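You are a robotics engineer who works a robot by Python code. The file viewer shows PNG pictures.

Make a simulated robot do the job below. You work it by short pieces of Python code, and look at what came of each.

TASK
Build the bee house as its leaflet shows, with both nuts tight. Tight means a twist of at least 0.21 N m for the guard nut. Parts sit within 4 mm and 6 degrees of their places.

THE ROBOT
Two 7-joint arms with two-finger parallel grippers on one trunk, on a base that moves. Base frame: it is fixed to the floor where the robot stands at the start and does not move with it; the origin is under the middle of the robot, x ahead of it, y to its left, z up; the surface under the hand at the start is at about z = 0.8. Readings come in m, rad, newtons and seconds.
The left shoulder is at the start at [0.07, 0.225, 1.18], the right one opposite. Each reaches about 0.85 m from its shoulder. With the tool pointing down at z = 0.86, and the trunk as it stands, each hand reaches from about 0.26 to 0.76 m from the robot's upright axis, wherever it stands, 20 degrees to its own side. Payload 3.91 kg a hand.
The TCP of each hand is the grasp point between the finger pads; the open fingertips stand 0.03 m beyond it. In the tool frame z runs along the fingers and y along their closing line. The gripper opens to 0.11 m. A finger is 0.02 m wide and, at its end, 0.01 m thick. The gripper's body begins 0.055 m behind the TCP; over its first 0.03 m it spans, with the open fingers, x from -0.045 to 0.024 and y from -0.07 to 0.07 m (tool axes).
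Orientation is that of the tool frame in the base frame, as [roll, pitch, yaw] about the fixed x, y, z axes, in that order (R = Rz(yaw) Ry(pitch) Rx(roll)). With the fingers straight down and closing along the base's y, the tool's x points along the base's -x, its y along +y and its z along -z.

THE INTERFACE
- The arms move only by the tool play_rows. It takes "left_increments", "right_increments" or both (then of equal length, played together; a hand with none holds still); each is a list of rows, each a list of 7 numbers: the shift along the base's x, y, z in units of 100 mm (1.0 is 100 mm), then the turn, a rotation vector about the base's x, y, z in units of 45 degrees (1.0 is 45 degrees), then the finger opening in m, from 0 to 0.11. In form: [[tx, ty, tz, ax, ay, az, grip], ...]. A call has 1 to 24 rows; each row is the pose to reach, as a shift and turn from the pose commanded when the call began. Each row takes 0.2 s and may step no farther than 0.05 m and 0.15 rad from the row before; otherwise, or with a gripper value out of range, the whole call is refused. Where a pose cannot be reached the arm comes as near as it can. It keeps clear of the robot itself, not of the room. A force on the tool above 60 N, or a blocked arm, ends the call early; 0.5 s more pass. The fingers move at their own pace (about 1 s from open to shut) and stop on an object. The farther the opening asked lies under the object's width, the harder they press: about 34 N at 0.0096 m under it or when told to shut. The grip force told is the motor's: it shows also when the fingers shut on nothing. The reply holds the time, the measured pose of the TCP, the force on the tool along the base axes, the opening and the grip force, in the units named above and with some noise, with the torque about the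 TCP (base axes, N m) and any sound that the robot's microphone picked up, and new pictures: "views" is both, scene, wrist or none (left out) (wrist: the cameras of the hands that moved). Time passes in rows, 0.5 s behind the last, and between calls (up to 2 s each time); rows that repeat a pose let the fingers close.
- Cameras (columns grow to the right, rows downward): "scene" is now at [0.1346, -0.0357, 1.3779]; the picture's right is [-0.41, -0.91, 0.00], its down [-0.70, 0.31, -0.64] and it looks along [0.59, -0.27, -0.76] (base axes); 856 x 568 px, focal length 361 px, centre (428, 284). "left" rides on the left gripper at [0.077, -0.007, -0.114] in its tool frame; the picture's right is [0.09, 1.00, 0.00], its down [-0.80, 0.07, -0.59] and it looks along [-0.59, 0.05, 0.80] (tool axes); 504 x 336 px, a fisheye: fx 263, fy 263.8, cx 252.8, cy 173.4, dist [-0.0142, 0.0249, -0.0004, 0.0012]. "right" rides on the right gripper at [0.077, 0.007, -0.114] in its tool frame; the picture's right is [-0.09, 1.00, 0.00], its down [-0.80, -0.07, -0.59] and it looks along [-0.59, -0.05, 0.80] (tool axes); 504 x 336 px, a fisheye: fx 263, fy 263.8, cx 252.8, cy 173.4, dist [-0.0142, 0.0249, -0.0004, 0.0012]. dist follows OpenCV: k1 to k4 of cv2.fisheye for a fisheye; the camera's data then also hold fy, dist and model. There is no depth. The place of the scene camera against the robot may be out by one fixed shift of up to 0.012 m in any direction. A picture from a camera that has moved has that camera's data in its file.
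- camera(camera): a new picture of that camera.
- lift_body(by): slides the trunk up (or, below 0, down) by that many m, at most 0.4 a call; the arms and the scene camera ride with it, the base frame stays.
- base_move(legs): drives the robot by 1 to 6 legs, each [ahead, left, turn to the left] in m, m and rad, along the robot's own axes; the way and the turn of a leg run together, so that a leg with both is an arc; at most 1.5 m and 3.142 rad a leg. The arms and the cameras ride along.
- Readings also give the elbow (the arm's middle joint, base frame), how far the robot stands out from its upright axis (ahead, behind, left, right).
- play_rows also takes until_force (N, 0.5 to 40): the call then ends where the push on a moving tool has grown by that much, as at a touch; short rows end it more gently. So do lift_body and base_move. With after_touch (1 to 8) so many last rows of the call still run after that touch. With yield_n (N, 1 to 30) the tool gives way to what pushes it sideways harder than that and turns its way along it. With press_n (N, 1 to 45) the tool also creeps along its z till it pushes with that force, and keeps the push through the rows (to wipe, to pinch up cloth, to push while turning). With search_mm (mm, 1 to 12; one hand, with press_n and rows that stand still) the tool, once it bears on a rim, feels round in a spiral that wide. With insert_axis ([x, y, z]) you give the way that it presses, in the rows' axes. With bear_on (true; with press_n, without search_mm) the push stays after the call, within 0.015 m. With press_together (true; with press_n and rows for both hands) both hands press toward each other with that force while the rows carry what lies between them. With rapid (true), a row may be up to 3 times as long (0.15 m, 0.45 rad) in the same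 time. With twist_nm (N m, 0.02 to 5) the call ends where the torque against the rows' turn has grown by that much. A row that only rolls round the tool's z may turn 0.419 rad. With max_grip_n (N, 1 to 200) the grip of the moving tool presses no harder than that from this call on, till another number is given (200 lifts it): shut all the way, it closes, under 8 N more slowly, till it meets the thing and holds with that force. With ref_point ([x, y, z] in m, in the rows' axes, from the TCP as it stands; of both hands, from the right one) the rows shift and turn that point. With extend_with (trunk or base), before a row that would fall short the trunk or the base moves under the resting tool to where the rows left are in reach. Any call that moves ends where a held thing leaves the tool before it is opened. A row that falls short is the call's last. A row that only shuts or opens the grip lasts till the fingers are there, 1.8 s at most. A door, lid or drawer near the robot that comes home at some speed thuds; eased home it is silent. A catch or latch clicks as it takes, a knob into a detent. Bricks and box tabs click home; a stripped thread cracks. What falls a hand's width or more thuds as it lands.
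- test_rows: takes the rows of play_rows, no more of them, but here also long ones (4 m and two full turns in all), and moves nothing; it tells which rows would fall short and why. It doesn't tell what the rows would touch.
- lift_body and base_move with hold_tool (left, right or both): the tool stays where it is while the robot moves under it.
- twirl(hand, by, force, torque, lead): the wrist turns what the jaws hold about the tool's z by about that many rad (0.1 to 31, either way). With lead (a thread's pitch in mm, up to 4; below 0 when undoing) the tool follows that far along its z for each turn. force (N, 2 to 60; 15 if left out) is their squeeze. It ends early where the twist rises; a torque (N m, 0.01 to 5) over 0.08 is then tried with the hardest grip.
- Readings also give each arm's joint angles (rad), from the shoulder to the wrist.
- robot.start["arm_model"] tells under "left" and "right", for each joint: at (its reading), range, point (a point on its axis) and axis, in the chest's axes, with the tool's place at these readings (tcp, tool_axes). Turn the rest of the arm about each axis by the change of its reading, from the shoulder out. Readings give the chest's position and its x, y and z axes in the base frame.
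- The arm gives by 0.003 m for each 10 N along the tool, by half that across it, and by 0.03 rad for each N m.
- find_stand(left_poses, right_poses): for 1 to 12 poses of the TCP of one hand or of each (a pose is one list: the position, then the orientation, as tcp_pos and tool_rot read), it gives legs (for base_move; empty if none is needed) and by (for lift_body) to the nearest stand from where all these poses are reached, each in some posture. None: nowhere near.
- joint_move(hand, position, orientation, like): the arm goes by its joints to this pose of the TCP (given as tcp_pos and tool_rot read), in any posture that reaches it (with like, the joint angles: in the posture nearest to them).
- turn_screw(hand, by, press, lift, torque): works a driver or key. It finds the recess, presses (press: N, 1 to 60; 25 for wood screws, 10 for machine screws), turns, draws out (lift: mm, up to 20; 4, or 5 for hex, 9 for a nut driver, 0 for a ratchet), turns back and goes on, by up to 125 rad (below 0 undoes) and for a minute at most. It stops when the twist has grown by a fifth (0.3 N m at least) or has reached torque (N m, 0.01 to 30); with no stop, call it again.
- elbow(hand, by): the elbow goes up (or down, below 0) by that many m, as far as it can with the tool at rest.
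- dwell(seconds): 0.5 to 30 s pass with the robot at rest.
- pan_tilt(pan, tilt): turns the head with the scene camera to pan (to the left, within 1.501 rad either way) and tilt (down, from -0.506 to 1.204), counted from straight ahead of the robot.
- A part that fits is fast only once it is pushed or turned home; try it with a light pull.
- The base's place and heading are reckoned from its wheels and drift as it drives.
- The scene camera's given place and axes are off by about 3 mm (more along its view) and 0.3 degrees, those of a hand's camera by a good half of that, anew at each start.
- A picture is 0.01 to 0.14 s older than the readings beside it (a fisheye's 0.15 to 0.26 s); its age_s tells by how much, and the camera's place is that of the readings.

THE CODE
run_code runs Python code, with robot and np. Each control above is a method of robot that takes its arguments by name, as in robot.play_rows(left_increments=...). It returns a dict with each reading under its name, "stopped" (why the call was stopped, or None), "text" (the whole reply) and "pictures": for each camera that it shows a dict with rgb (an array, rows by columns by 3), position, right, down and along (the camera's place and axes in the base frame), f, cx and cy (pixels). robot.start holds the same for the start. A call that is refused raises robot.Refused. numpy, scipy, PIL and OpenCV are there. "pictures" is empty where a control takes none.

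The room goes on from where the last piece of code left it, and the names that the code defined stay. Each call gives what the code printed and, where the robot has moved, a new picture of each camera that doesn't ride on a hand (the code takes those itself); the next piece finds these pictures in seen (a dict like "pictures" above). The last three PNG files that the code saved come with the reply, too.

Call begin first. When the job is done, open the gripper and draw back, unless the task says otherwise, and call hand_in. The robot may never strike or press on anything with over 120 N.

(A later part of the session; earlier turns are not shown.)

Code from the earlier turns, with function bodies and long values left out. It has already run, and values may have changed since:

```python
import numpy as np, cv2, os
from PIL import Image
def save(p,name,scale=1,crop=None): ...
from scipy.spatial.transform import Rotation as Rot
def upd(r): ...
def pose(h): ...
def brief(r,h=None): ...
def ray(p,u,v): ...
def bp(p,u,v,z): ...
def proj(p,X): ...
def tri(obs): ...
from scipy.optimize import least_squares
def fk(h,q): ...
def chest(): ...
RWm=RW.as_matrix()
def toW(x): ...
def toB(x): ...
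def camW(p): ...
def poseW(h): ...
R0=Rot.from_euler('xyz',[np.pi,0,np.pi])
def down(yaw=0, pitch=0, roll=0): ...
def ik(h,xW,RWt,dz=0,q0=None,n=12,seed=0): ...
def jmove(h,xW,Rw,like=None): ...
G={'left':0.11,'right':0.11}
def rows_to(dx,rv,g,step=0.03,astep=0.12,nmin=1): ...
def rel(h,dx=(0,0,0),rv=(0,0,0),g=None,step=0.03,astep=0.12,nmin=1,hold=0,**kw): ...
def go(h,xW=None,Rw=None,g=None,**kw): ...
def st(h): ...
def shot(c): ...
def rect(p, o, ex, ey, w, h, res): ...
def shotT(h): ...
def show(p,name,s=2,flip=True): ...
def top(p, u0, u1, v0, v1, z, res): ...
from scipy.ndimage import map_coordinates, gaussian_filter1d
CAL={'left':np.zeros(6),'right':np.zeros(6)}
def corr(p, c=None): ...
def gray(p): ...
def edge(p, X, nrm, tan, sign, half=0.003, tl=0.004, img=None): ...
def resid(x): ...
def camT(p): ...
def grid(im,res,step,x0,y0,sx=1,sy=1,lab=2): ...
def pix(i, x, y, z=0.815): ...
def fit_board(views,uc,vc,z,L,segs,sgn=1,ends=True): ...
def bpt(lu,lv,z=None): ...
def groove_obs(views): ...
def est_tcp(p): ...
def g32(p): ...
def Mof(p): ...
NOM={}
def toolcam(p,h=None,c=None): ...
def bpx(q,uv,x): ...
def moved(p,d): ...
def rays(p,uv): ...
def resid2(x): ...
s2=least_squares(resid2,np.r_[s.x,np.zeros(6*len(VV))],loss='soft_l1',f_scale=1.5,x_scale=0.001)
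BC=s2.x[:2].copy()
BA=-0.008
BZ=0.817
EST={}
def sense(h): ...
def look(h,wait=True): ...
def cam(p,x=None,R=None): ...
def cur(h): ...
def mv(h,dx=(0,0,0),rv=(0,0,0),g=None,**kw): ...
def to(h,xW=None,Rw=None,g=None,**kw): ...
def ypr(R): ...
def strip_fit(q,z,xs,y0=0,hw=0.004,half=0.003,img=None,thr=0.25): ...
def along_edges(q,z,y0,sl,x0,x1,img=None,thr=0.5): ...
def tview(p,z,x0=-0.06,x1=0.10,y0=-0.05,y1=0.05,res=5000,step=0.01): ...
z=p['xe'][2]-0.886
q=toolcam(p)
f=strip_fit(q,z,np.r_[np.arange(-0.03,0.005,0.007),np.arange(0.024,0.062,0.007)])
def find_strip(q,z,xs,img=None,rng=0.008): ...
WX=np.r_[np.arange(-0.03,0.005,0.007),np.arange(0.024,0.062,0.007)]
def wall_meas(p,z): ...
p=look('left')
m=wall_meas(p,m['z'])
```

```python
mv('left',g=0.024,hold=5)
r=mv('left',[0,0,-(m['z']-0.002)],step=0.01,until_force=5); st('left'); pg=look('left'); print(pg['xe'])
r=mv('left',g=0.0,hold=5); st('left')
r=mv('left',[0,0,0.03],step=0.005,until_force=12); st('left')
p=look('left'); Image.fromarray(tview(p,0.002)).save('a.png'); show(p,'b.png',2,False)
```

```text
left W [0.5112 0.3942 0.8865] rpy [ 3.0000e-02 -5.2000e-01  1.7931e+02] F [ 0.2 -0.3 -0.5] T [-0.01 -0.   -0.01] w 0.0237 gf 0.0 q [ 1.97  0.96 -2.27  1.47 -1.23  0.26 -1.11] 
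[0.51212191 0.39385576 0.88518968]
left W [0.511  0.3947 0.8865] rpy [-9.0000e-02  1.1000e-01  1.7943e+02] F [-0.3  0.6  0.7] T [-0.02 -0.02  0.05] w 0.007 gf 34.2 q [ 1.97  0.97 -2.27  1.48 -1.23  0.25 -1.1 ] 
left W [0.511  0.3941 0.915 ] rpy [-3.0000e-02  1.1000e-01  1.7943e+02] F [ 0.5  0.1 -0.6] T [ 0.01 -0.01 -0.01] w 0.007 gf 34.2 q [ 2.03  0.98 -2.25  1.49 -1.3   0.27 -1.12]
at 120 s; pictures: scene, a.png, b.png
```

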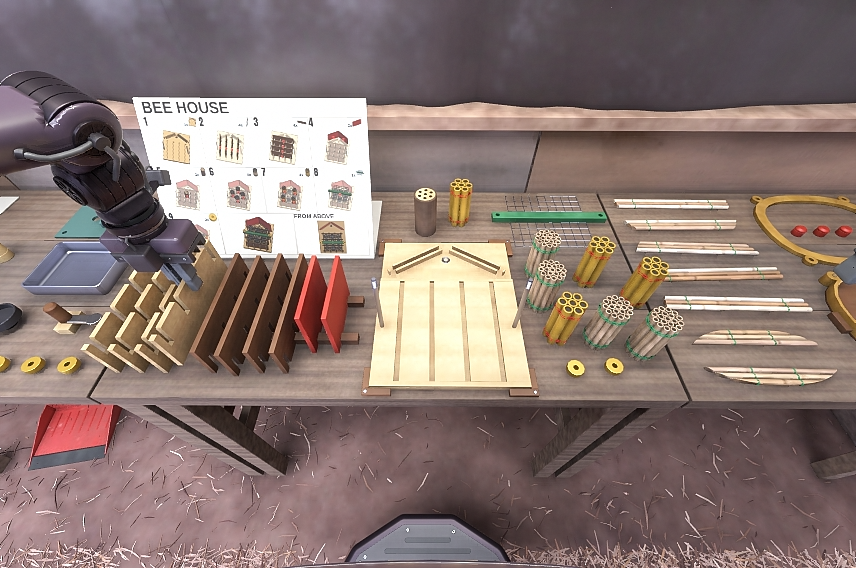

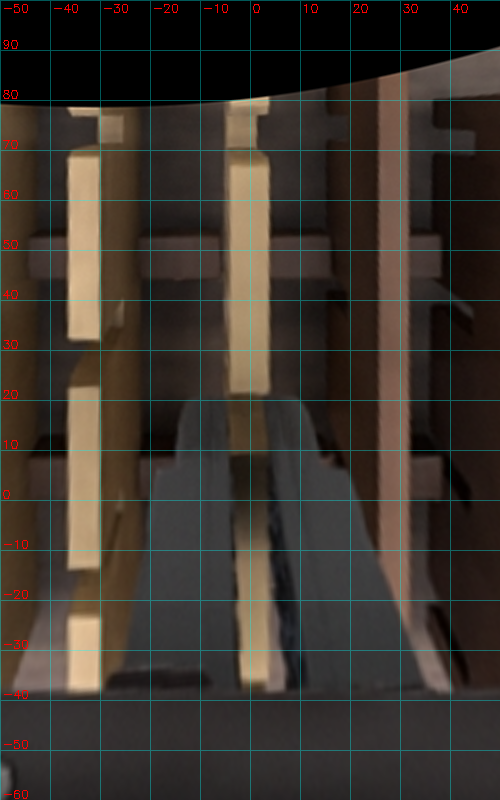

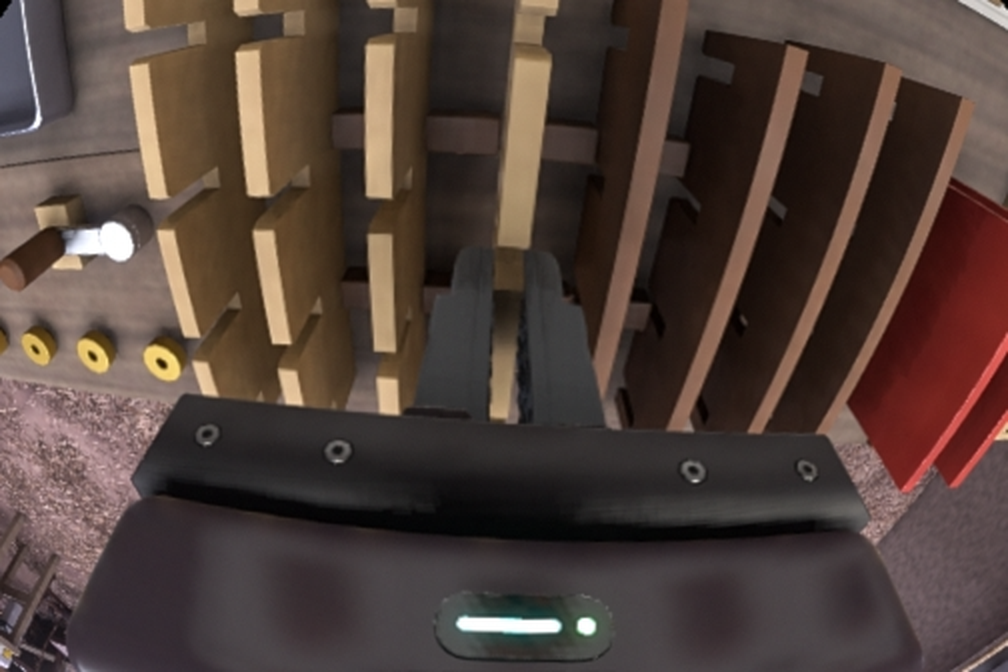

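```python
def wall_inhand(p,z=0.003):
    q=toolcam(p); f=strip_fit(q,z,np.arange(0.027,0.062,0.004),0)
    ed=along_edges(q,z,0,0,0.012,0.079,thr=1.5)
    b1=min([e[0] for e in ed if e[1]>0],key=lambda b:abs(b-20.5)); c1=min([e[0] for e in ed if e[1]<0],key=lambda b:abs(b-66.5))
    return dict(xc=((b1+c1)/2-58)/1000,seg=c1-b1,y=f[0]+f[1]*0.04 if f else None,yaw=f[1] if f else None)
ih=wall_inhand(p); print(ih)
def toBd(X):
    d=np.array(X)[:2]-BC; return np.array([d[0]*np.cos(BA)+d[1]*np.sin(BA),-d[0]*np.sin(BA)+d[1]*np.cos(BA),X[2]])
EU=lambda: np.array([np.cos(BA),np.sin(BA),0]); EV=lambda: np.array([-np.sin(BA),np.cos(BA),0])
GL=0.2064
def locate(p,ks=range(4),kends=None,verbose=True):
    x,R=p['xe'],p['Re']; x0=x.copy(); R0_=R
    for it,half in enumerate([0.0035,0.002]):
        c=cam(p,x,R); ob=[]
        for k in ks:
            lv=(1.5-k)*0.058
            for lu in np.arange(-0.09,0.095,0.012):
                ee=[edge(c,bpt(lu,lv+sd*0.00455),EV()*sd,EU(),1,half=half) for sd in [1,-1]]
                if all(e and e[1]>0.7 and e[2][-5:].mean()>130 and e[2].min()>45 for e in ee) and abs(np.linalg.norm(ee[0][0]-ee[1][0])-0.0091)<0.001:
                    for e,sd in zip(ee,[1,-1]): ob.append((1,lv+sd*0.00455,*proj(c,e[0])[0]))
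        for k in (ks if kends is None else kends):
            lv=(1.5-k)*0.058
            for sd in [1,-1]:
                e=edge(c,bpt(sd*GL/2,lv),EU()*sd,EV(),1,half=half+0.0005,tl=0.0015)
                if e and e[1]>0.7 and e[2][-5:].mean()>130 and e[2].min()>30: ob.append((0,sd*GL/2,*proj(c,e[0])[0]))
        ob=np.array(ob); D0=rays(p,ob[:,2:])
        def f(d):
            c=cam(p,x0+d[:3],Rot.from_rotvec(d[3:])*R0_); D=D0@Mof(c).T; X=c['position']+D*((BZ-c['position'][2])/D[:,2])[:,None]
            dd=X[:,:2]-BC; lu=dd@EU()[:2]; lv=dd@EV()[:2]
            return np.r_[(np.where(ob[:,0]==1,lv,lu)-ob[:,1])/np.where(ob[:,0]==1,0.0004,0.0002),d[:3]/0.001,d[3:5]/0.0008,d[5]/0.003]
        s_=least_squares(f,np.zeros(6),loss='soft_l1',x_scale=0.001); x=x0+s_.x[:3]; R=Rot.from_rotvec(s_.x[3:])*R0_
    if verbose: print('locate n',int(ob[:,0].sum()),int((ob[:,0]==0).sum()),'d',np.round(s_.x*1000,2),'rms',np.round(np.std(s_.fun[:len(ob)]),2),'ends',np.round(s_.fun[:len(ob)][ob[:,0]==0]*0.2,2))
    EST[p['hand']]=(x,R); p['xe']=x; p['Re']=R
    return x,R
def wall_err(k,xc,H=0.086):
    x,R=EST['left']; b=toBd(x+R.apply([xc,0,H])); e=(Rot.from_euler('z',-BA)*R*down(180).inv()).as_rotvec()
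    return np.array([b[0],b[1]-(1.5-k)*0.058,b[2]-BZ]),e
RWALL=lambda: down(180+np.degrees(BA))
def wall_target(k,xc,gap): return bpt(-xc,(1.5-k)*0.058,BZ+gap+0.086)
to('left',[0.512,0.394,1.06])
t=wall_target(3,ih['xc'],0.012); to('left',[t[0],t[1],1.06],RWALL()); look('left'); to('left',[t[0],t[1],0.97],RWALL()); look('left'); to('left',t,RWALL(),until_force=4); st('left')
p=look('left'); print(wall_inhand(p)); locate(p,ks=[0,1,2]); print(np.round(np.array(wall_err(3,ih['xc']))*1000,2))
show(p,'a.png',2,False); save(shot('scene'),'b.png',4,(360,200,580,410))
```

```text
{'xc': np.float64(-0.014049999999999997), 'seg': np.float64(45.900000000000006), 'y': np.float64(-0.00021430555555555499), 'yaw': np.float64(0.0029166666666666607)}
!! left hand out of reach, approached as far as the arm can: row 18 (row 18: the arm would meet the robot's body; short by 0.01 m and 0.0 rad)
left W [ 0.49   -0.1247  0.9159] rpy [-1.5000e-01  1.1000e-01  1.7937e+02] F [ 0.6  0.6 -0.5] T [ 0.01 -0.05  0.  ] w 0.007 gf 33.7 q [ 1.91 -0.3  -2.09  1.11 -1.15  0.55 -0.14] 
{'xc': np.float64(-0.014), 'seg': np.float64(45.800000000000004), 'y': np.float64(-0.0003495833333333327), 'yaw': np.float64(0.0054166666666666564)}
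locate n 94 3 d [ 1.37 -0.67  0.77  0.22 -0.1   2.62] rms 0.48 ends [ 0.14 -0.46  0.04]
[[ 0.89 -0.11 13.29]
 [ 3.6  -0.37 -2.67]]
at 133 s; pictures: scene, a.png, b.png
```

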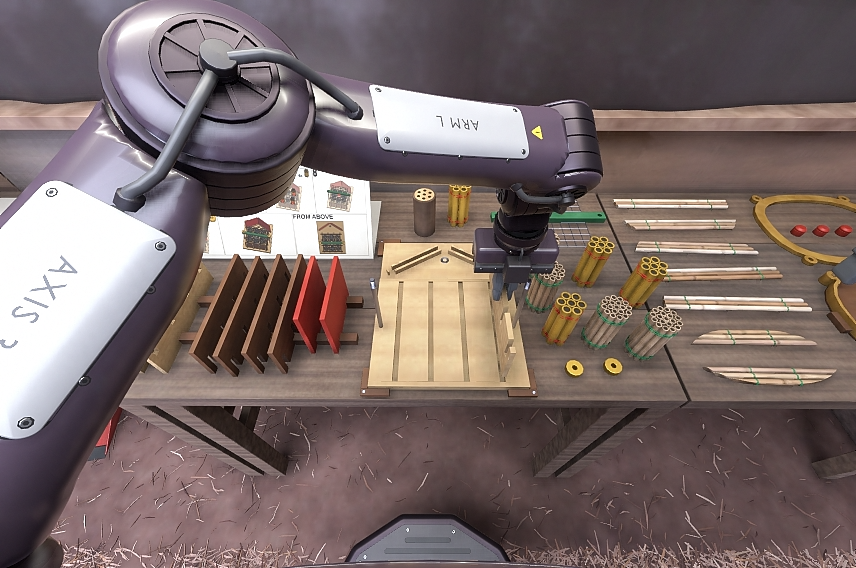

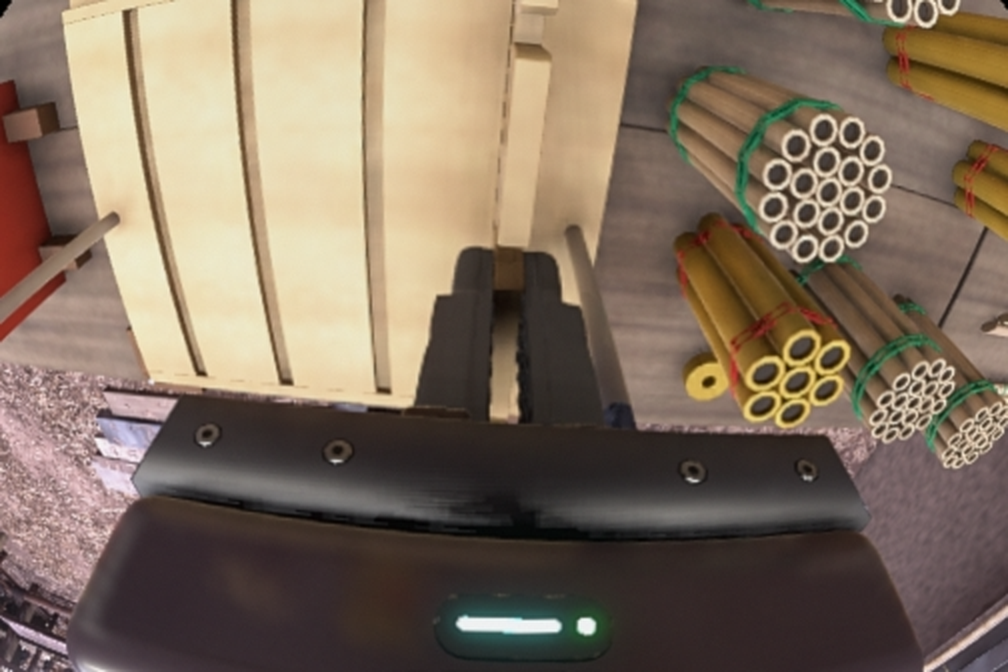

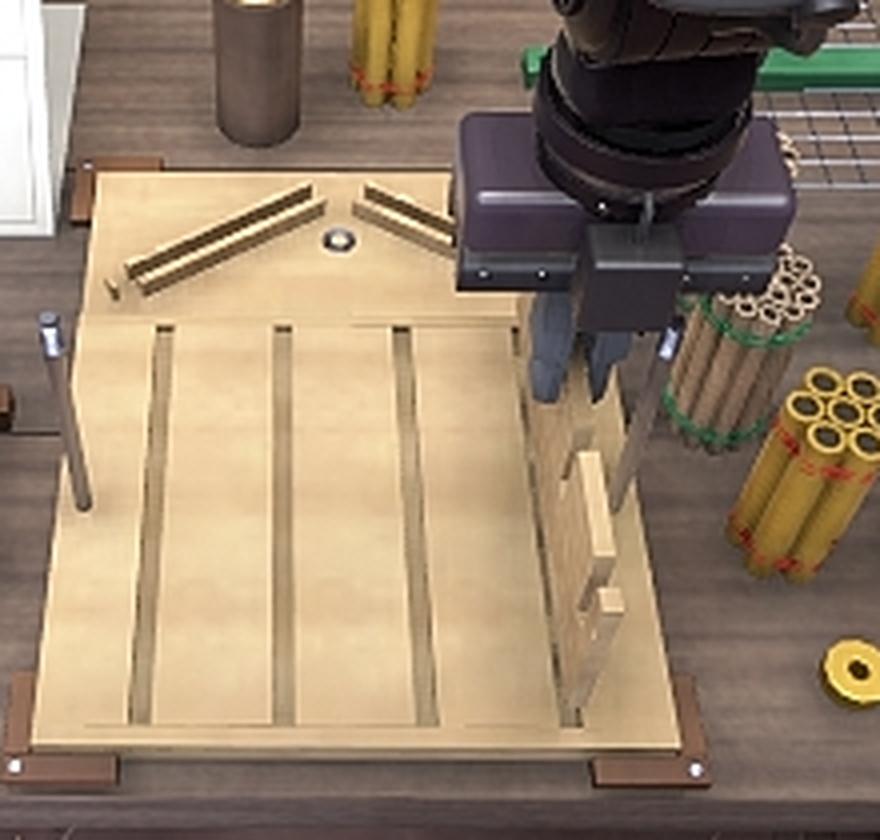

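```python
def wall_correct(k,xc,gap):
    to('left',wall_target(k,xc,gap),RWALL(),hold=1)
for gap in [0.006,0.003]:
    wall_correct(3,ih['xc'],gap); p=look('left'); locate(p,ks=[0,1,2]); print(np.round(np.array(wall_err(3,ih['xc']))*1000,2)); st('left')
r=mv('left',[0,0,-0.013],step=0.001,until_force=4); st('left')
p=look('left'); locate(p,ks=[0,1,2]); print(np.round(np.array(wall_err(3,ih['xc']))*1000,2)); st('left')
show(p,'a.png',2,False); save(shot('scene'),'b.png',4,(360,200,580,410))
```

```text
locate n 94 3 d [ 0.98  0.07  0.46 -0.13 -0.38  2.71] rms 0.51 ends [-0.4   0.01  0.21]
[[ 0.44  0.05  6.57]
 [-4.58  0.94  6.48]]
left W [ 0.4912 -0.1252  0.9088] rpy [2.6000e-01 6.0000e-02 1.7977e+02] F [-0.5 -0.3 -1.3] T [0.   0.   0.02] w 0.007 gf 33.8 q [ 1.89 -0.28 -2.08  1.12 -1.13  0.53 -0.13] 
locate n 94 3 d [ 1.15  0.21 -1.18 -0.15 -0.18  0.01] rms 0.46 ends [-0.33  0.37 -0.04]
[[-0.02 -0.15  1.48]
 [-2.6   2.02 -2.63]]
left W [ 0.4893 -0.1257  0.9054] rpy [ 1.5000e-01 -6.0000e-02  1.7931e+02] F [-0.6 -0.6 -1. ] T [0.01 0.   0.01] w 0.007 gf 33.8 q [ 1.88 -0.29 -2.09  1.12 -1.13  0.52 -0.13] 
left W [ 0.4904 -0.1269  0.895 ] rpy [3.0000e-02 6.0000e-02 1.7943e+02] F [-0.5 -0.6  0.8] T [ 0.08 -0.04  0.05] w 0.007 gf 34.2 q [ 1.86 -0.3  -2.1   1.1  -1.12  0.51 -0.13] STOP: stopped in row 13 (left hand): the force on the tool changed by as much as was asked; the commanded pose now lies on the row's line, as far along as the tool got
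locate n 94 0 d [ 0.    0.1  -0.27 -0.01 -0.08  1.72] rms 0.37 ends []
[[-1.43 -0.83 -8.44]
 [-2.27  0.23 -0.28]]
left W [ 0.4903 -0.1268  0.895 ] rpy [1.5000e-01 6.0000e-02 1.7943e+02] F [ 1.6  0.4 -1.5] T [ 0.04 -0.02  0.06] w 0.007 gf 34.3 q [ 1.86 -0.3  -2.1   1.11 -1.12  0.51 -0.13]
at 139 s; pictures: scene, a.png, b.png
```

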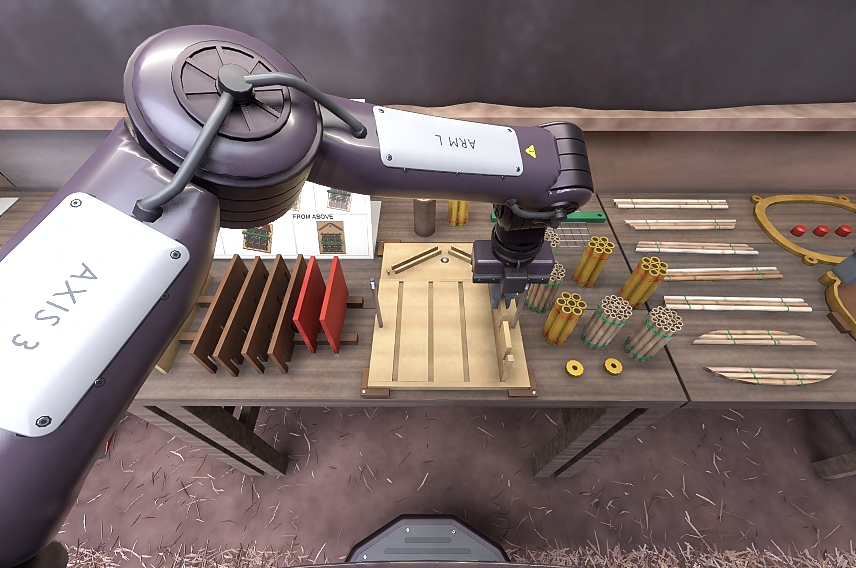

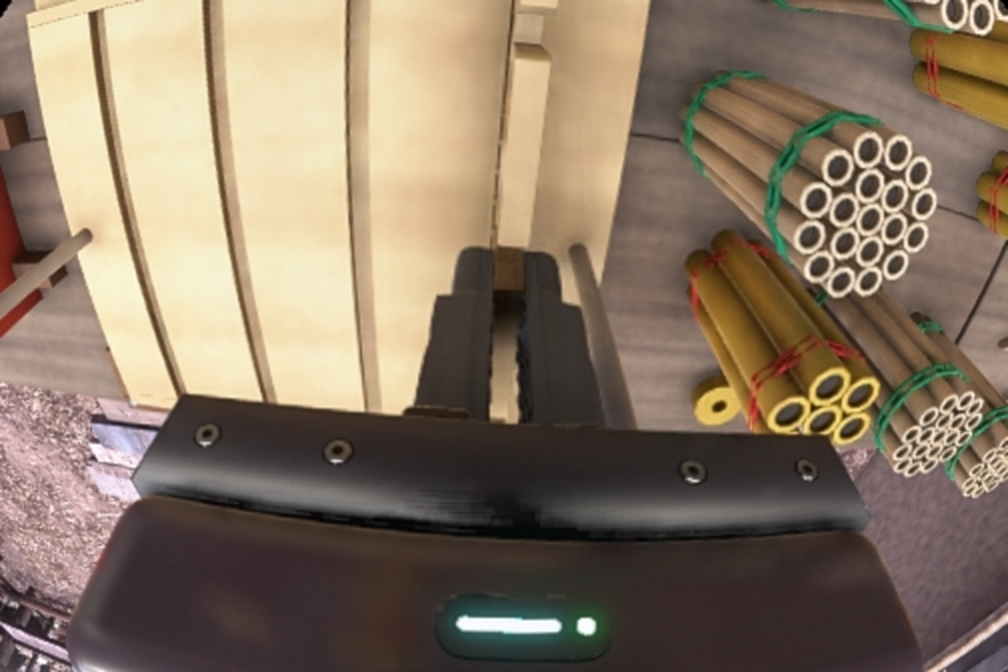

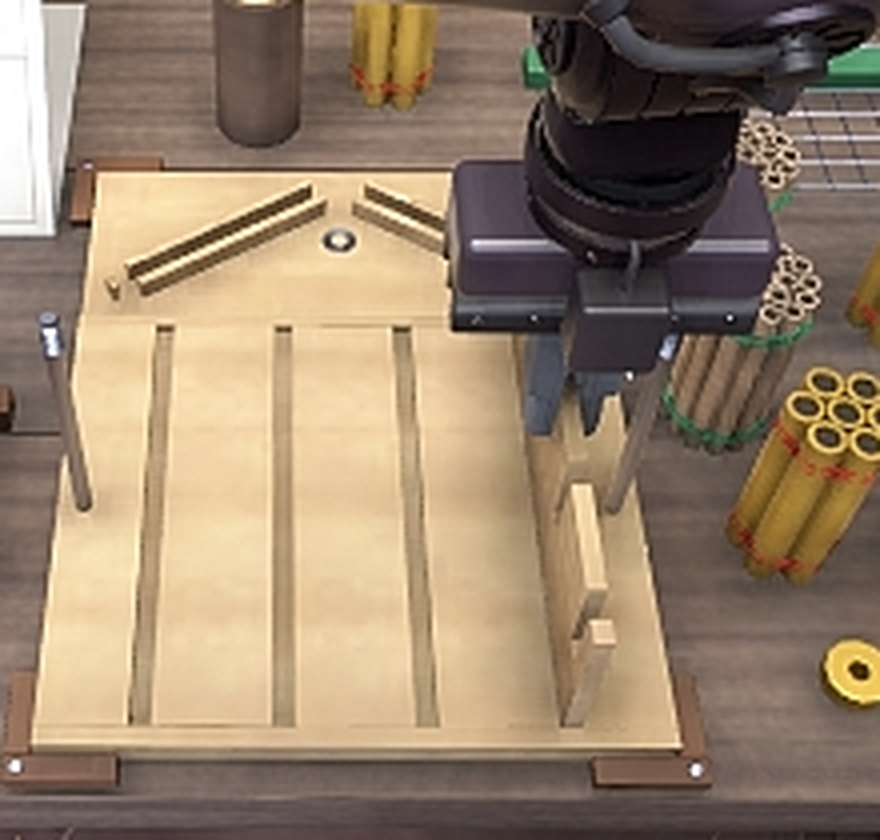

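```python
mv('left',g=0.016,hold=4); st('left')
mv('left',[0,0,0.045],step=0.01,until_force=5); st('left')
mv('left',g=0.11,hold=4)
p=look('left'); locate(p,ks=[0,1,2]); x,R=EST['left']
m=wall_meas(p,x[2]-0.892); print(m); print('wall top centre on board',np.round(toBd(x+R.apply([m['xc'],m['y'],m['z']]))*1000,2))
show(p,'a.png',2,False); save(shot('scene'),'b.png',4,(360,200,580,410))
```

```text
left W [ 0.4884 -0.1253  0.8952] rpy [3.0000e-02 6.0000e-02 1.7943e+02] F [-1.2 -0.3  0.4] T [-0.01  0.01  0.  ] w 0.016 gf 0.1 q [ 1.86 -0.3  -2.1   1.11 -1.12  0.51 -0.13] 
left W [ 0.49   -0.1257  0.9402] rpy [3.0000e-02 6.0000e-02 1.7943e+02] F [-0.1  0.3  0. ] T [0.01 0.01 0.01] w 0.016 gf 0.0 q [ 1.95 -0.28 -2.05  1.12 -1.18  0.57 -0.15] 
locate n 78 2 d [ 1.69 -0.56  0.07  0.01 -0.25  2.12] rms 0.43 ends [-0.12  0.07]
{'y': np.float64(-0.0007972462941847191), 'yaw': np.float64(0.0015959126392421695), 'th': np.float64(0.007909090909090895), 'z': np.float64(0.04892086113006802), 'xc': np.float64(-0.01435), 'ed': [(np.float64(-48.9), np.float64(-4.0)), (np.float64(-37.3), np.float64(5.3)), (np.float64(8.6), np.float64(-5.5)), (np.float64(20.5), np.float64(9.3)), (np.float64(66.8), np.float64(-6.1)), (np.float64(70.3), np.float64(5.6)), (np.float64(77.2), np.float64(-1.8)), (np.float64(78.4), np.float64(1.9))], 'sd': np.float64(0.0001067794396005335)}
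wall top centre on board [-2.1000e-01 -8.7350e+01  8.9125e+02]
at 145 s; pictures: scene, a.png, b.png
```

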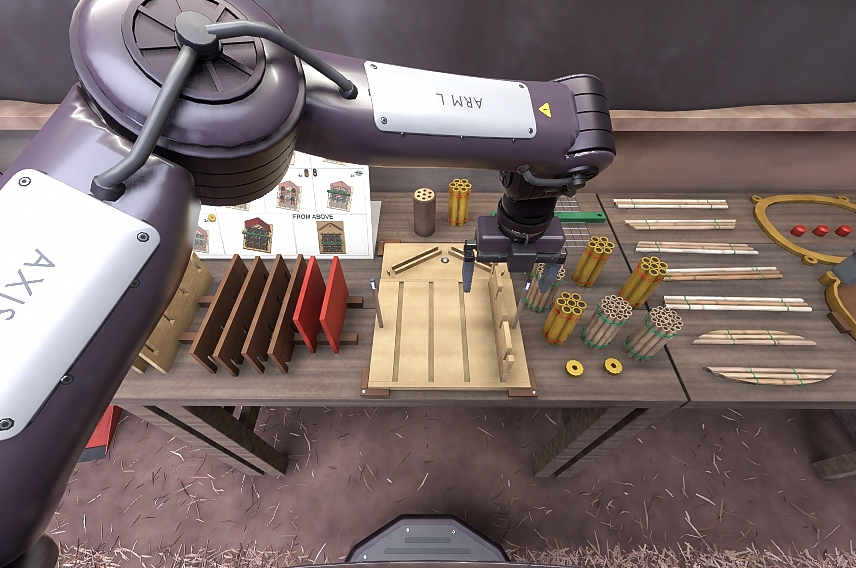

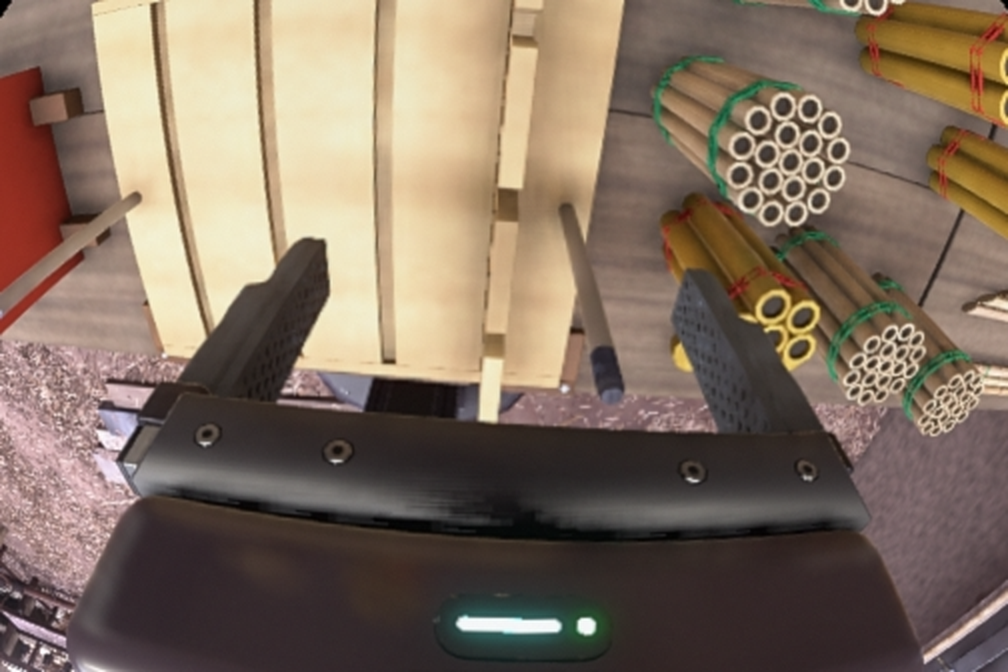

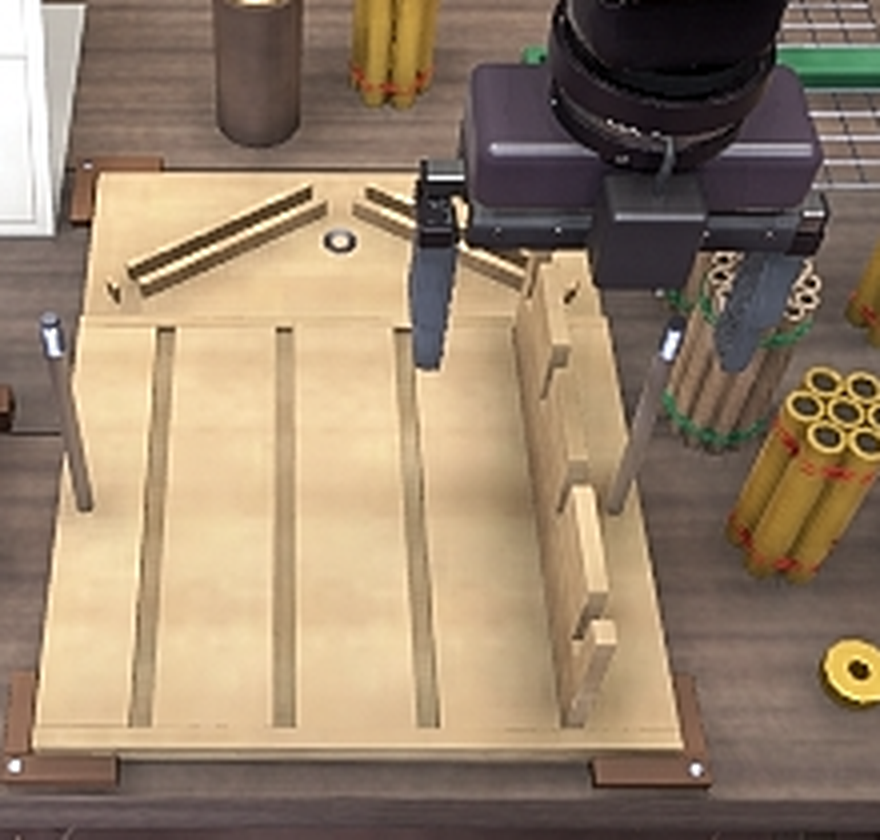

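```python
def pick_wall(v):
    to('left',[0.513,v,1.0],down(179.4)); look('left'); to('left',[0.513,v,0.93],down(179.4))
    for it in range(3):
        p=look('left'); m=wall_meas(p,p['xe'][2]-0.8825); print({k:np.round(m[k],4) for k in ['xc','y','z','yaw']})
        if abs(m['y'])<0.0004 and abs(m['xc']+0.015)<0.001 and abs(m['yaw'])<0.005: break
        mv('left',p['Re'].apply([m['xc']+0.015,m['y'],0]),[0,0,-m['yaw']],hold=1)
    mv('left',g=0.024,hold=5)
    r=mv('left',[0,0,-(m['z']-0.002)],step=0.01,until_force=5)
    assert not r['stopped'],r['stopped']
    r=mv('left',g=0.0,hold=5); st('left'); zp=look('left')['xe'][2]
    r=mv('left',[0,0,0.03],step=0.005,until_force=12); st('left'); assert not r['stopped']
    p=look('left'); ih=wall_inhand(p); print(ih,zp)
    return ih,zp,p
def hover_wall(k,ih,ks):
    x=cur('left')[0]; to('left',[x[0],x[1],1.055])
    t=wall_target(k,ih['xc'],0.012); to('left',[t[0],t[1],1.055],RWALL()); look('left'); to('left',[t[0],t[1],0.99],RWALL()); look('left'); r=to('left',t,RWALL(),until_force=4); assert not r['stopped']
    for gap in [0.006,0.003,0.003,0.003,None]:
        p=look('left'); locate(p,ks=ks); e=wall_err(k,ih['xc']); print(np.round(np.r_[e]*1000,2))
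        if gap is None or (e[0][2]<0.0045 and abs(e[0][0])<0.0004 and abs(e[0][1])<0.00025 and abs(e[1][2])<0.003): break
        x,R=EST['left']; rv=(RWALL()*R.inv()).as_rotvec()*0.6; Rn=Rot.from_rotvec(rv)*R
        tb=bpt(0,(1.5-k)*0.058,BZ+gap)-Rn.apply([ih['xc'],0,0.086])
        to('left',tb,Rn,hold=1)
    return p
mv('left',[0,0,0.07]); 
ih,zp,p=pick_wall(0.4335)
p=hover_wall(2,ih,[0,1]); st('left')
show(p,'a.png',2,False)
```

```text
{'xc': np.float64(-0.0156), 'y': np.float64(-0.0005), 'z': np.float64(0.0509), 'yaw': np.float64(-0.004)}
{'xc': np.float64(-0.0147), 'y': np.float64(-0.0006), 'z': np.float64(0.0498), 'yaw': np.float64(0.0044)}
{'xc': np.float64(-0.015), 'y': np.float64(-0.0007), 'z': np.float64(0.0499), 'yaw': np.float64(0.0041)}
left W [0.5128 0.4359 0.8831] rpy [-3.000e-02 -6.000e-02  1.792e+02] F [0.3 0.5 1.1] T [ 0.01 -0.04  0.04] w 0.0068 gf 33.4 q [ 1.96  1.   -2.3   1.39 -1.22  0.27 -1.22] 
left W [0.5136 0.4356 0.9132] rpy [-3.000e-02  6.000e-02  1.792e+02] F [-1.2 -1.  -0.8] T [ 0.03 -0.03 -0.02] w 0.0068 gf 33.7 q [ 2.03  1.01 -2.28  1.4  -1.3   0.29 -1.24] 
{'xc': np.float64(-0.015450000000000004), 'seg': np.float64(47.300000000000004), 'y': np.float64(5.729166666666655e-05), 'yaw': np.float64(0.0031249999999999984)} 0.883622699877026
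locate n 64 2 d [ 2.29  0.68  0.92  0.24 -0.12  2.19] rms 0.35 ends [ 0.07 -0.12]
[ 2.19  0.8  13.77 -4.39  1.16  4.49]
locate n 62 2 d [ 1.81 -1.27  0.4  -0.05 -0.22  1.53] rms 0.39 ends [-0.25  0.15]
[-1.28 -0.36  5.27 -5.71  1.43  3.53]
locate n 64 2 d [ 1.75 -0.18 -0.24 -0.09 -0.25  1.92] rms 0.39 ends [-0.25  0.15]
[ 1.28 -0.5   2.77 -4.85  2.22  3.96]
locate n 62 2 d [ 1.    0.29  0.19  0.2  -0.07  0.97] rms 0.38 ends [ 0.12 -0.17]
[ 0.67  0.16  2.92  3.28 -6.68 -4.73]
locate n 62 2 d [ 0.83  0.5   0.01 -0.05 -0.21  2.63] rms 0.41 ends [-0.23  0.16]
[-0.66  0.83  3.22  4.78  4.55  4.36]
left W [ 0.4913 -0.0671  0.9062] rpy [ -0.32  -0.29 179.66] F [ 0.7 -0.3  0.1] T [-0.04 -0.01  0.04] w 0.0068 gf 34.3 q [ 1.93 -0.11 -2.11  1.34 -1.08  0.48 -0.11]
at 182 s; pictures: scene, a.png
```

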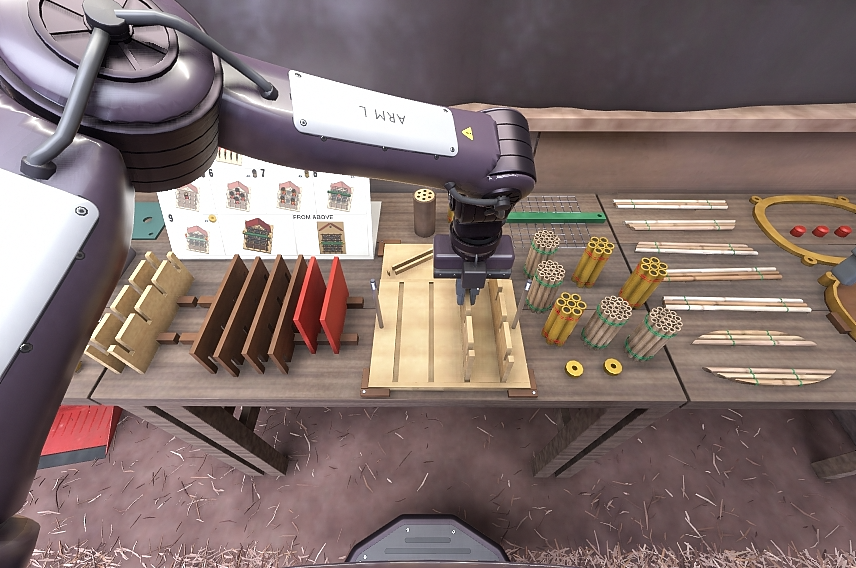

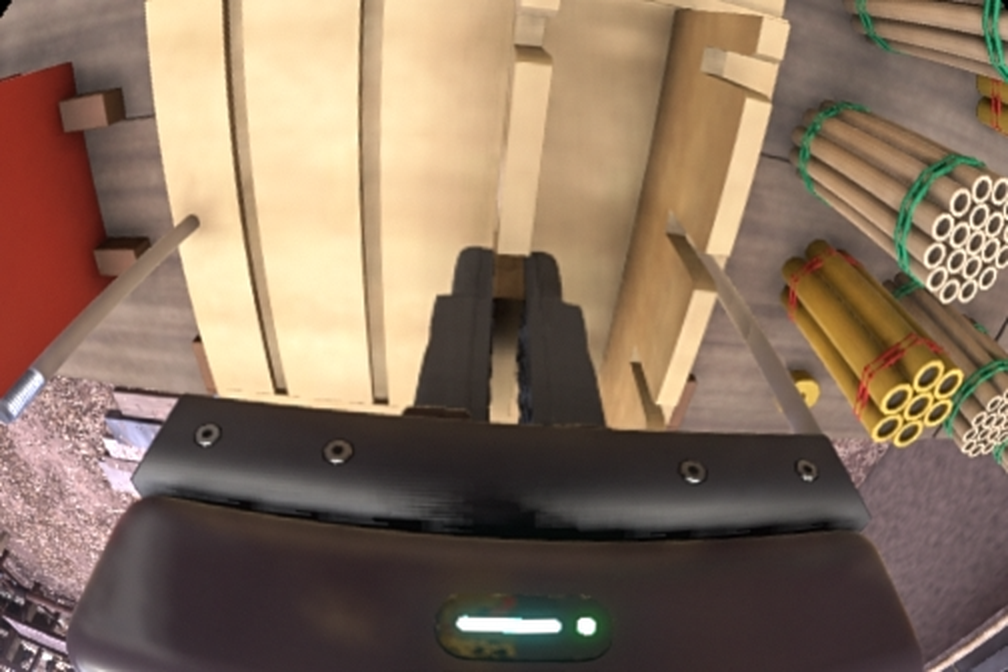

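```python
mv('left',[0.0003,-0.0005,0],[-0.002,-0.002,-0.002],hold=1)
r=mv('left',[0,0,-0.017],step=0.001,until_force=4); st('left')
p=look('left'); locate(p,ks=[0,1]); print(np.round(np.array(wall_err(2,ih['xc']))*1000,2)); print('above pick height',p['xe'][2]-zp)
show(p,'a.png',2,False)
```

```text
left W [ 0.4904 -0.0678  0.8974] rpy [-1.500e-01  1.100e-01  1.792e+02] F [-0.1 -1.2 -0.1] T [-0.01  0.03  0.04] w 0.0068 gf 33.8 q [ 1.92 -0.11 -2.12  1.33 -1.07  0.46 -0.11] STOP: stopped in row 13 (left hand): the force on the tool changed by as much as was asked; the commanded pose now lies on the row's line, as far along as the tool got
locate n 62 0 d [ 0.    0.58 -0.07  0.03 -0.06  2.19] rms 0.35 ends []
[[-2.86  0.95 -6.03]
 [ 0.66 -0.15 -2.7 ]]
above pick height 0.013352120453377081
at 186 s; pictures: scene, a.png
```

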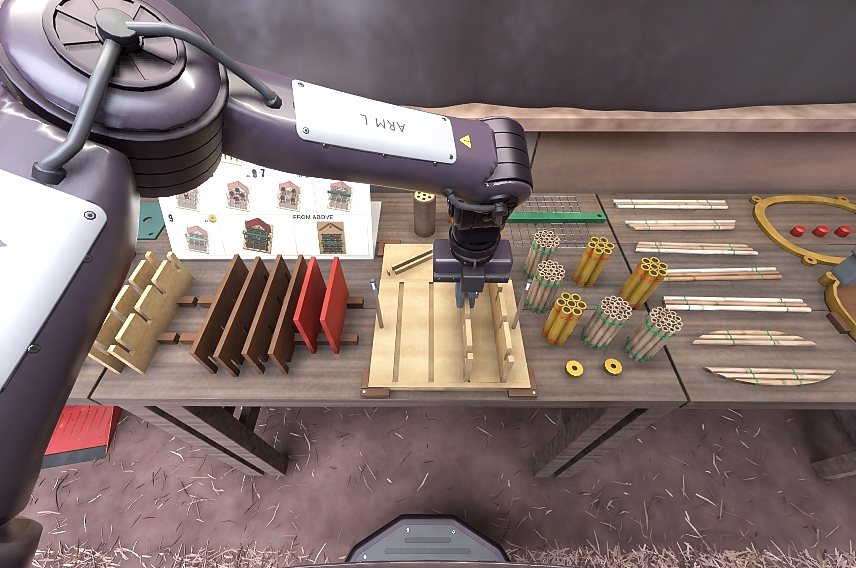

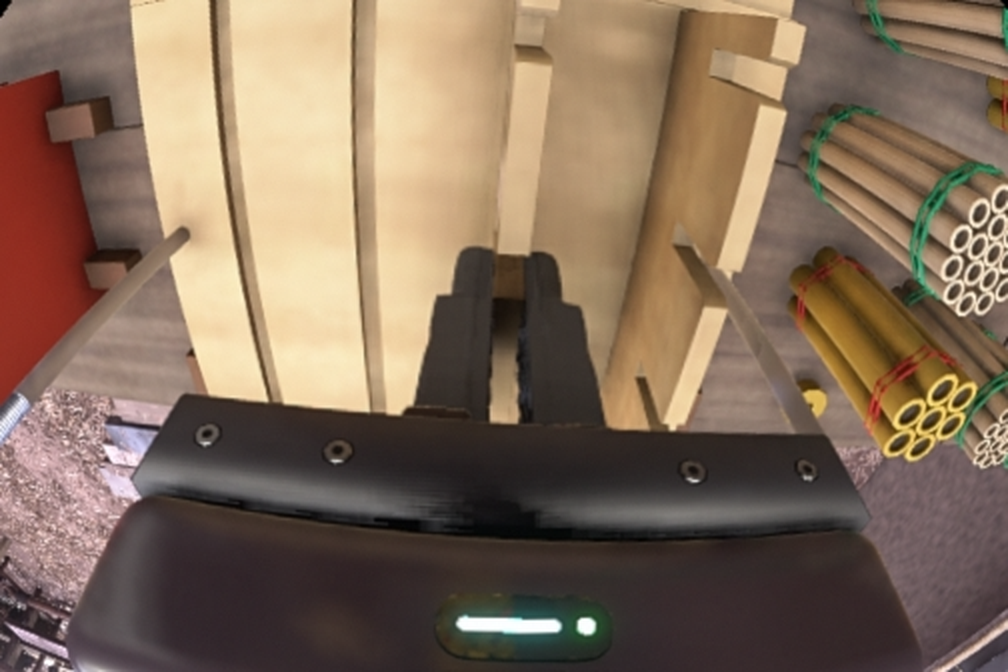

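```python
def path(h,pts,g=None,**kw):
    # pts: list of (du,dv,dz,yaw) from the current commanded pose, in W
    if g is not None: G[h]=g
    rows=[[float(a) for a in list(RWm@np.array(q[:3])*10)+[0,0,(q[3] if len(q)>3 else 0)/(np.pi/4),G[h]]] for q in pts]
    r=upd(robot.play_rows(**{h+'_increments':rows},**kw)); EST[h]=None; return r
pts=[(0.0015*min(1,i/5),-0.0014*min(1,i/6),0,0) for i in range(1,11)]
r=path('left',pts,press_n=4); print(r['text']); st('left')
p=look('left'); locate(p,ks=[0,1]); print(np.round(np.array(wall_err(2,ih['xc']))*1000,2)); print('above pick height',p['xe'][2]-zp)
show(p,'a.png',2,False); save(shot('scene'),'b.png',4,(360,200,580,410))
```

```text
t: 188.4
left_tcp_pos: [0.5148, -0.4087, 0.895]
left_tool_rot: [-3.139, -0.002, -0.315]
left_contact_force: [-3.0, 1.7, 3.0]
left_mean force: [-3.0, 1.98, 3.02]
left_ft_torque: [0.04, -0.07, 0.07]
left_grip_width: 0.0068
left_grasp_force: 34.4
left_joint angles: [1.909, -0.12, -2.124, 1.323, -1.066, 0.461, -0.112]
left_elbow: [0.4507, -0.1405, 1.2703]
right_tcp_pos: [0.2734, -0.7741, 1.11]
right_tool_rot: [3.14, -0.002, 2.836]
right_contact_force: [0.4, 0.7, -0.5]
right_mean force: [-0.21, 0.23, 0.17]
right_ft_torque: [-0.01, 0.02, 0.04]
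right_grip_width: 0.1101
right_grasp_force: 0.1
right_joint angles: [0.066, 2.26, -0.038, 1.758, -1.464, 0.681, 1.759]
right_elbow: [-0.0037, -0.6554, 1.3731]
left joints allow a turn about the tool's z of: [2.094, -3.316]
trunk travel left (down, up): [-0.675, 0.265]
robot x, y, heading: [0.0659, -0.1976, -0.303]
stands out: [0.597, 0.265, 0.284, 0.557]
chest position: [0.0642, -0.2008, 1.179]
chest axes: [[0.9539, -0.3001, -0.0029], [0.3001, 0.9539, 0.0022], [0.0021, -0.003, 1.0]]
head pan, tilt: [-0.002, 0.899]
left W [ 0.4912 -0.0675  0.895 ] rpy [-1.5000e-01  1.1000e-01  1.7931e+02] F [-3.4  0.7  3. ] T [ 0.06 -0.05  0.07] w 0.0068 gf 34.4 q [ 1.91 -0.12 -2.12  1.32 -1.07  0.46 -0.11] 
locate n 62 0 d [-0.   -0.52 -0.06 -0.01  0.03  0.81] rms 0.3 ends []
[[-2.29 -0.2  -7.28]
 [ 3.67 -2.03 -1.37]]
above pick height 0.012123102356531357
at 189 s; pictures: scene, a.png, b.png
```

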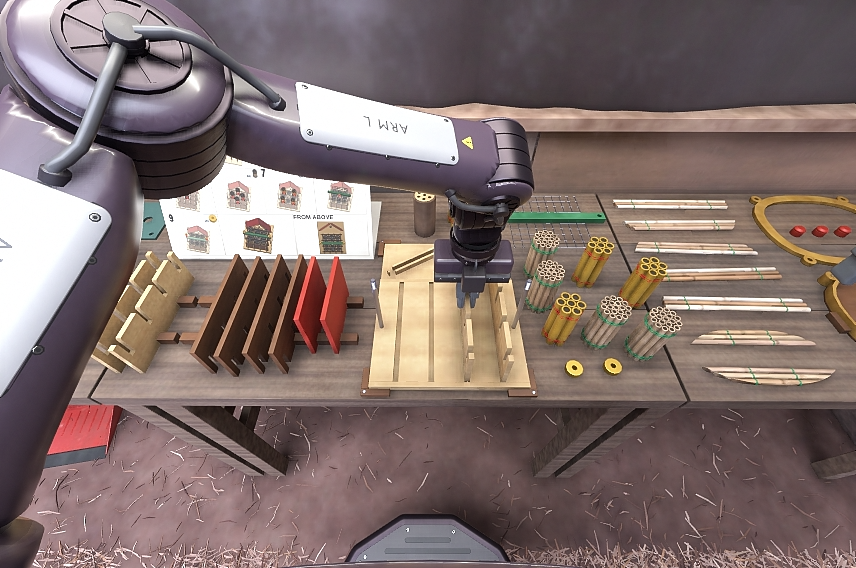

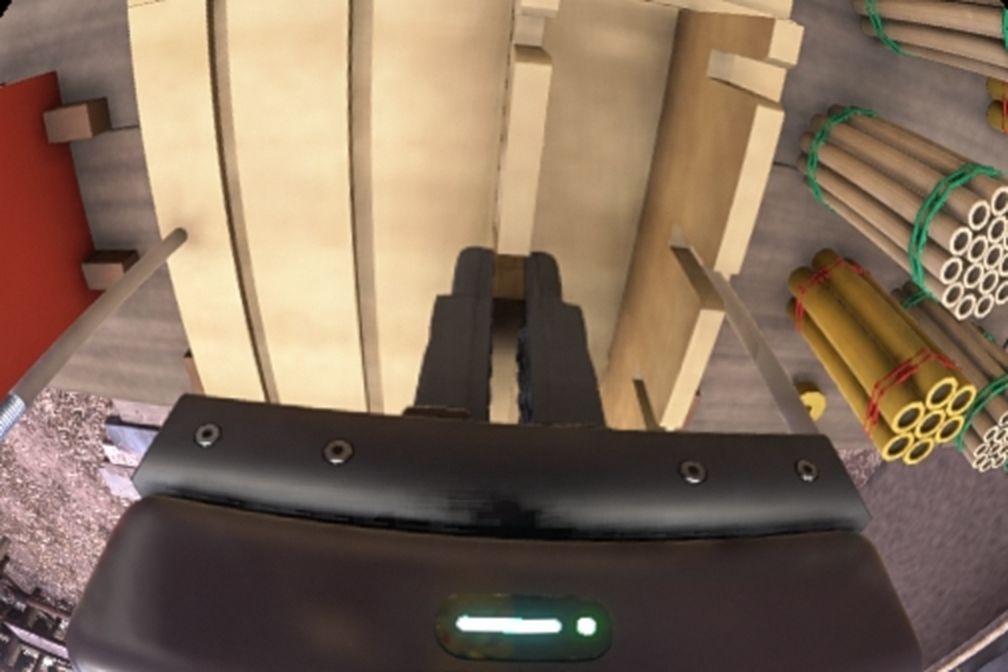

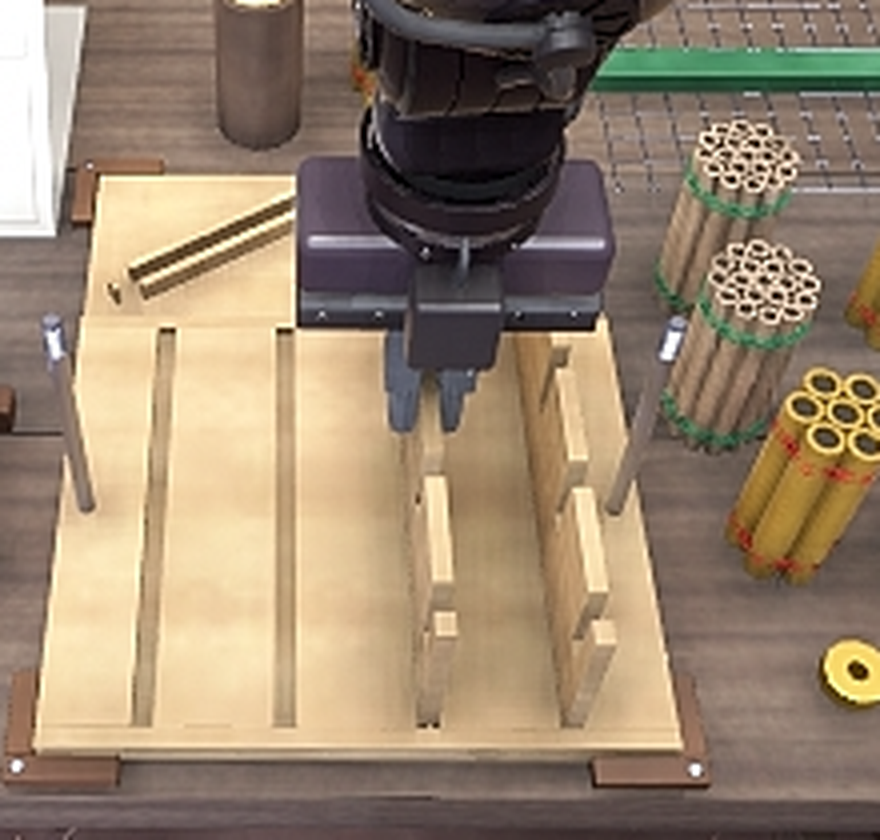

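```python
q=toolcam(p)
for z in [0.0,0.002,0.004,0.006]:
    f=find_strip(q,z,np.arange(0.027,0.062,0.004)); 
    fn=None
    for y0 in np.arange(0.052,0.064,0.002):
        fn=strip_fit(q,z,WX,y0) or fn
    print(z,'held',f and np.round(f[:3],4),along_edges(q,z,0,0,0.012,0.079,thr=2)); 
    print('   nb',fn and np.round(fn[:3],4),along_edges(q,z,fn[0] if fn else 0.058,0,-0.04,0.092,thr=2))
Image.fromarray(tview(p,0.004,y0=-0.03,y1=0.09)).save('a.png')
im=grid(top(cam(p),0.5,0.61,-0.16,0.07,BZ,5000),5000,0.01,0.07,0.61,-1,-1); Image.fromarray(im).save('b.png')
```

```text
0.0 held [-0.0007  0.0087  0.0081] [(np.float64(20.4), np.float64(8.5)), (np.float64(66.4), np.float64(-5.9)), (np.float64(70.3), np.float64(5.4)), (np.float64(78.4), np.float64(2.8))]
   nb [ 0.0557 -0.0023  0.0076] [(np.float64(-36.0), np.float64(7.5)), (np.float64(10.1), np.float64(-6.0)), (np.float64(21.6), np.float64(2.8)), (np.float64(66.0), np.float64(-6.9)), (np.float64(68.1), np.float64(5.4)), (np.float64(76.1), np.float64(-4.2)), (np.float64(77.7), np.float64(5.3)), (np.float64(87.3), np.float64(-5.3))]
0.002 held [-0.0007  0.0087  0.0083] [(np.float64(19.4), np.float64(8.5)), (np.float64(66.2), np.float64(-5.9)), (np.float64(70.2), np.float64(5.6)), (np.float64(78.4), np.float64(2.7))]
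   nb [ 0.0568 -0.0021  0.0078] [(np.float64(-37.9), np.float64(7.5)), (np.float64(8.9), np.float64(-6.0)), (np.float64(19.0), np.float64(2.0)), (np.float64(20.6), np.float64(2.7)), (np.float64(65.8), np.float64(-6.8)), (np.float64(68.0), np.float64(5.5)), (np.float64(76.0), np.float64(-4.2)), (np.float64(77.7), np.float64(5.3)), (np.float64(87.5), np.float64(-5.2))]
0.004 held [-0.0006  0.011   0.0084] [(np.float64(18.4), np.float64(8.5)), (np.float64(66.1), np.float64(-5.8)), (np.float64(70.1), np.float64(5.8)), (np.float64(78.4), np.float64(2.6))]
   nb [ 0.0579 -0.002   0.0079] [(np.float64(-39.4), np.float64(5.7)), (np.float64(7.7), np.float64(-5.9)), (np.float64(18.0), np.float64(2.0)), (np.float64(19.7), np.float64(2.6)), (np.float64(65.6), np.float64(-6.7)), (np.float64(67.8), np.float64(5.5)), (np.float64(76.0), np.float64(-4.3)), (np.float64(77.8), np.float64(5.2)), (np.float64(87.7), np.float64(-5.2))]
0.006 held [-0.0005  0.0102  0.0086] [(np.float64(17.4), np.float64(8.5)), (np.float64(65.9), np.float64(-5.8)), (np.float64(70.0), np.float64(5.9)), (np.float64(78.4), np.float64(2.4))]
   nb [ 0.059  -0.0021  0.008 ] [(np.float64(6.6), np.float64(-5.9)), (np.float64(17.0), np.float64(2.0)), (np.float64(18.7), np.float64(2.5)), (np.float64(65.4), np.float64(-6.7)), (np.float64(67.7), np.float64(5.5)), (np.float64(76.0), np.float64(-4.3)), (np.float64(77.8), np.float64(5.2)), (np.float64(87.9), np.float64(-5.2))]
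at 189 s; pictures: a.png, b.png
```

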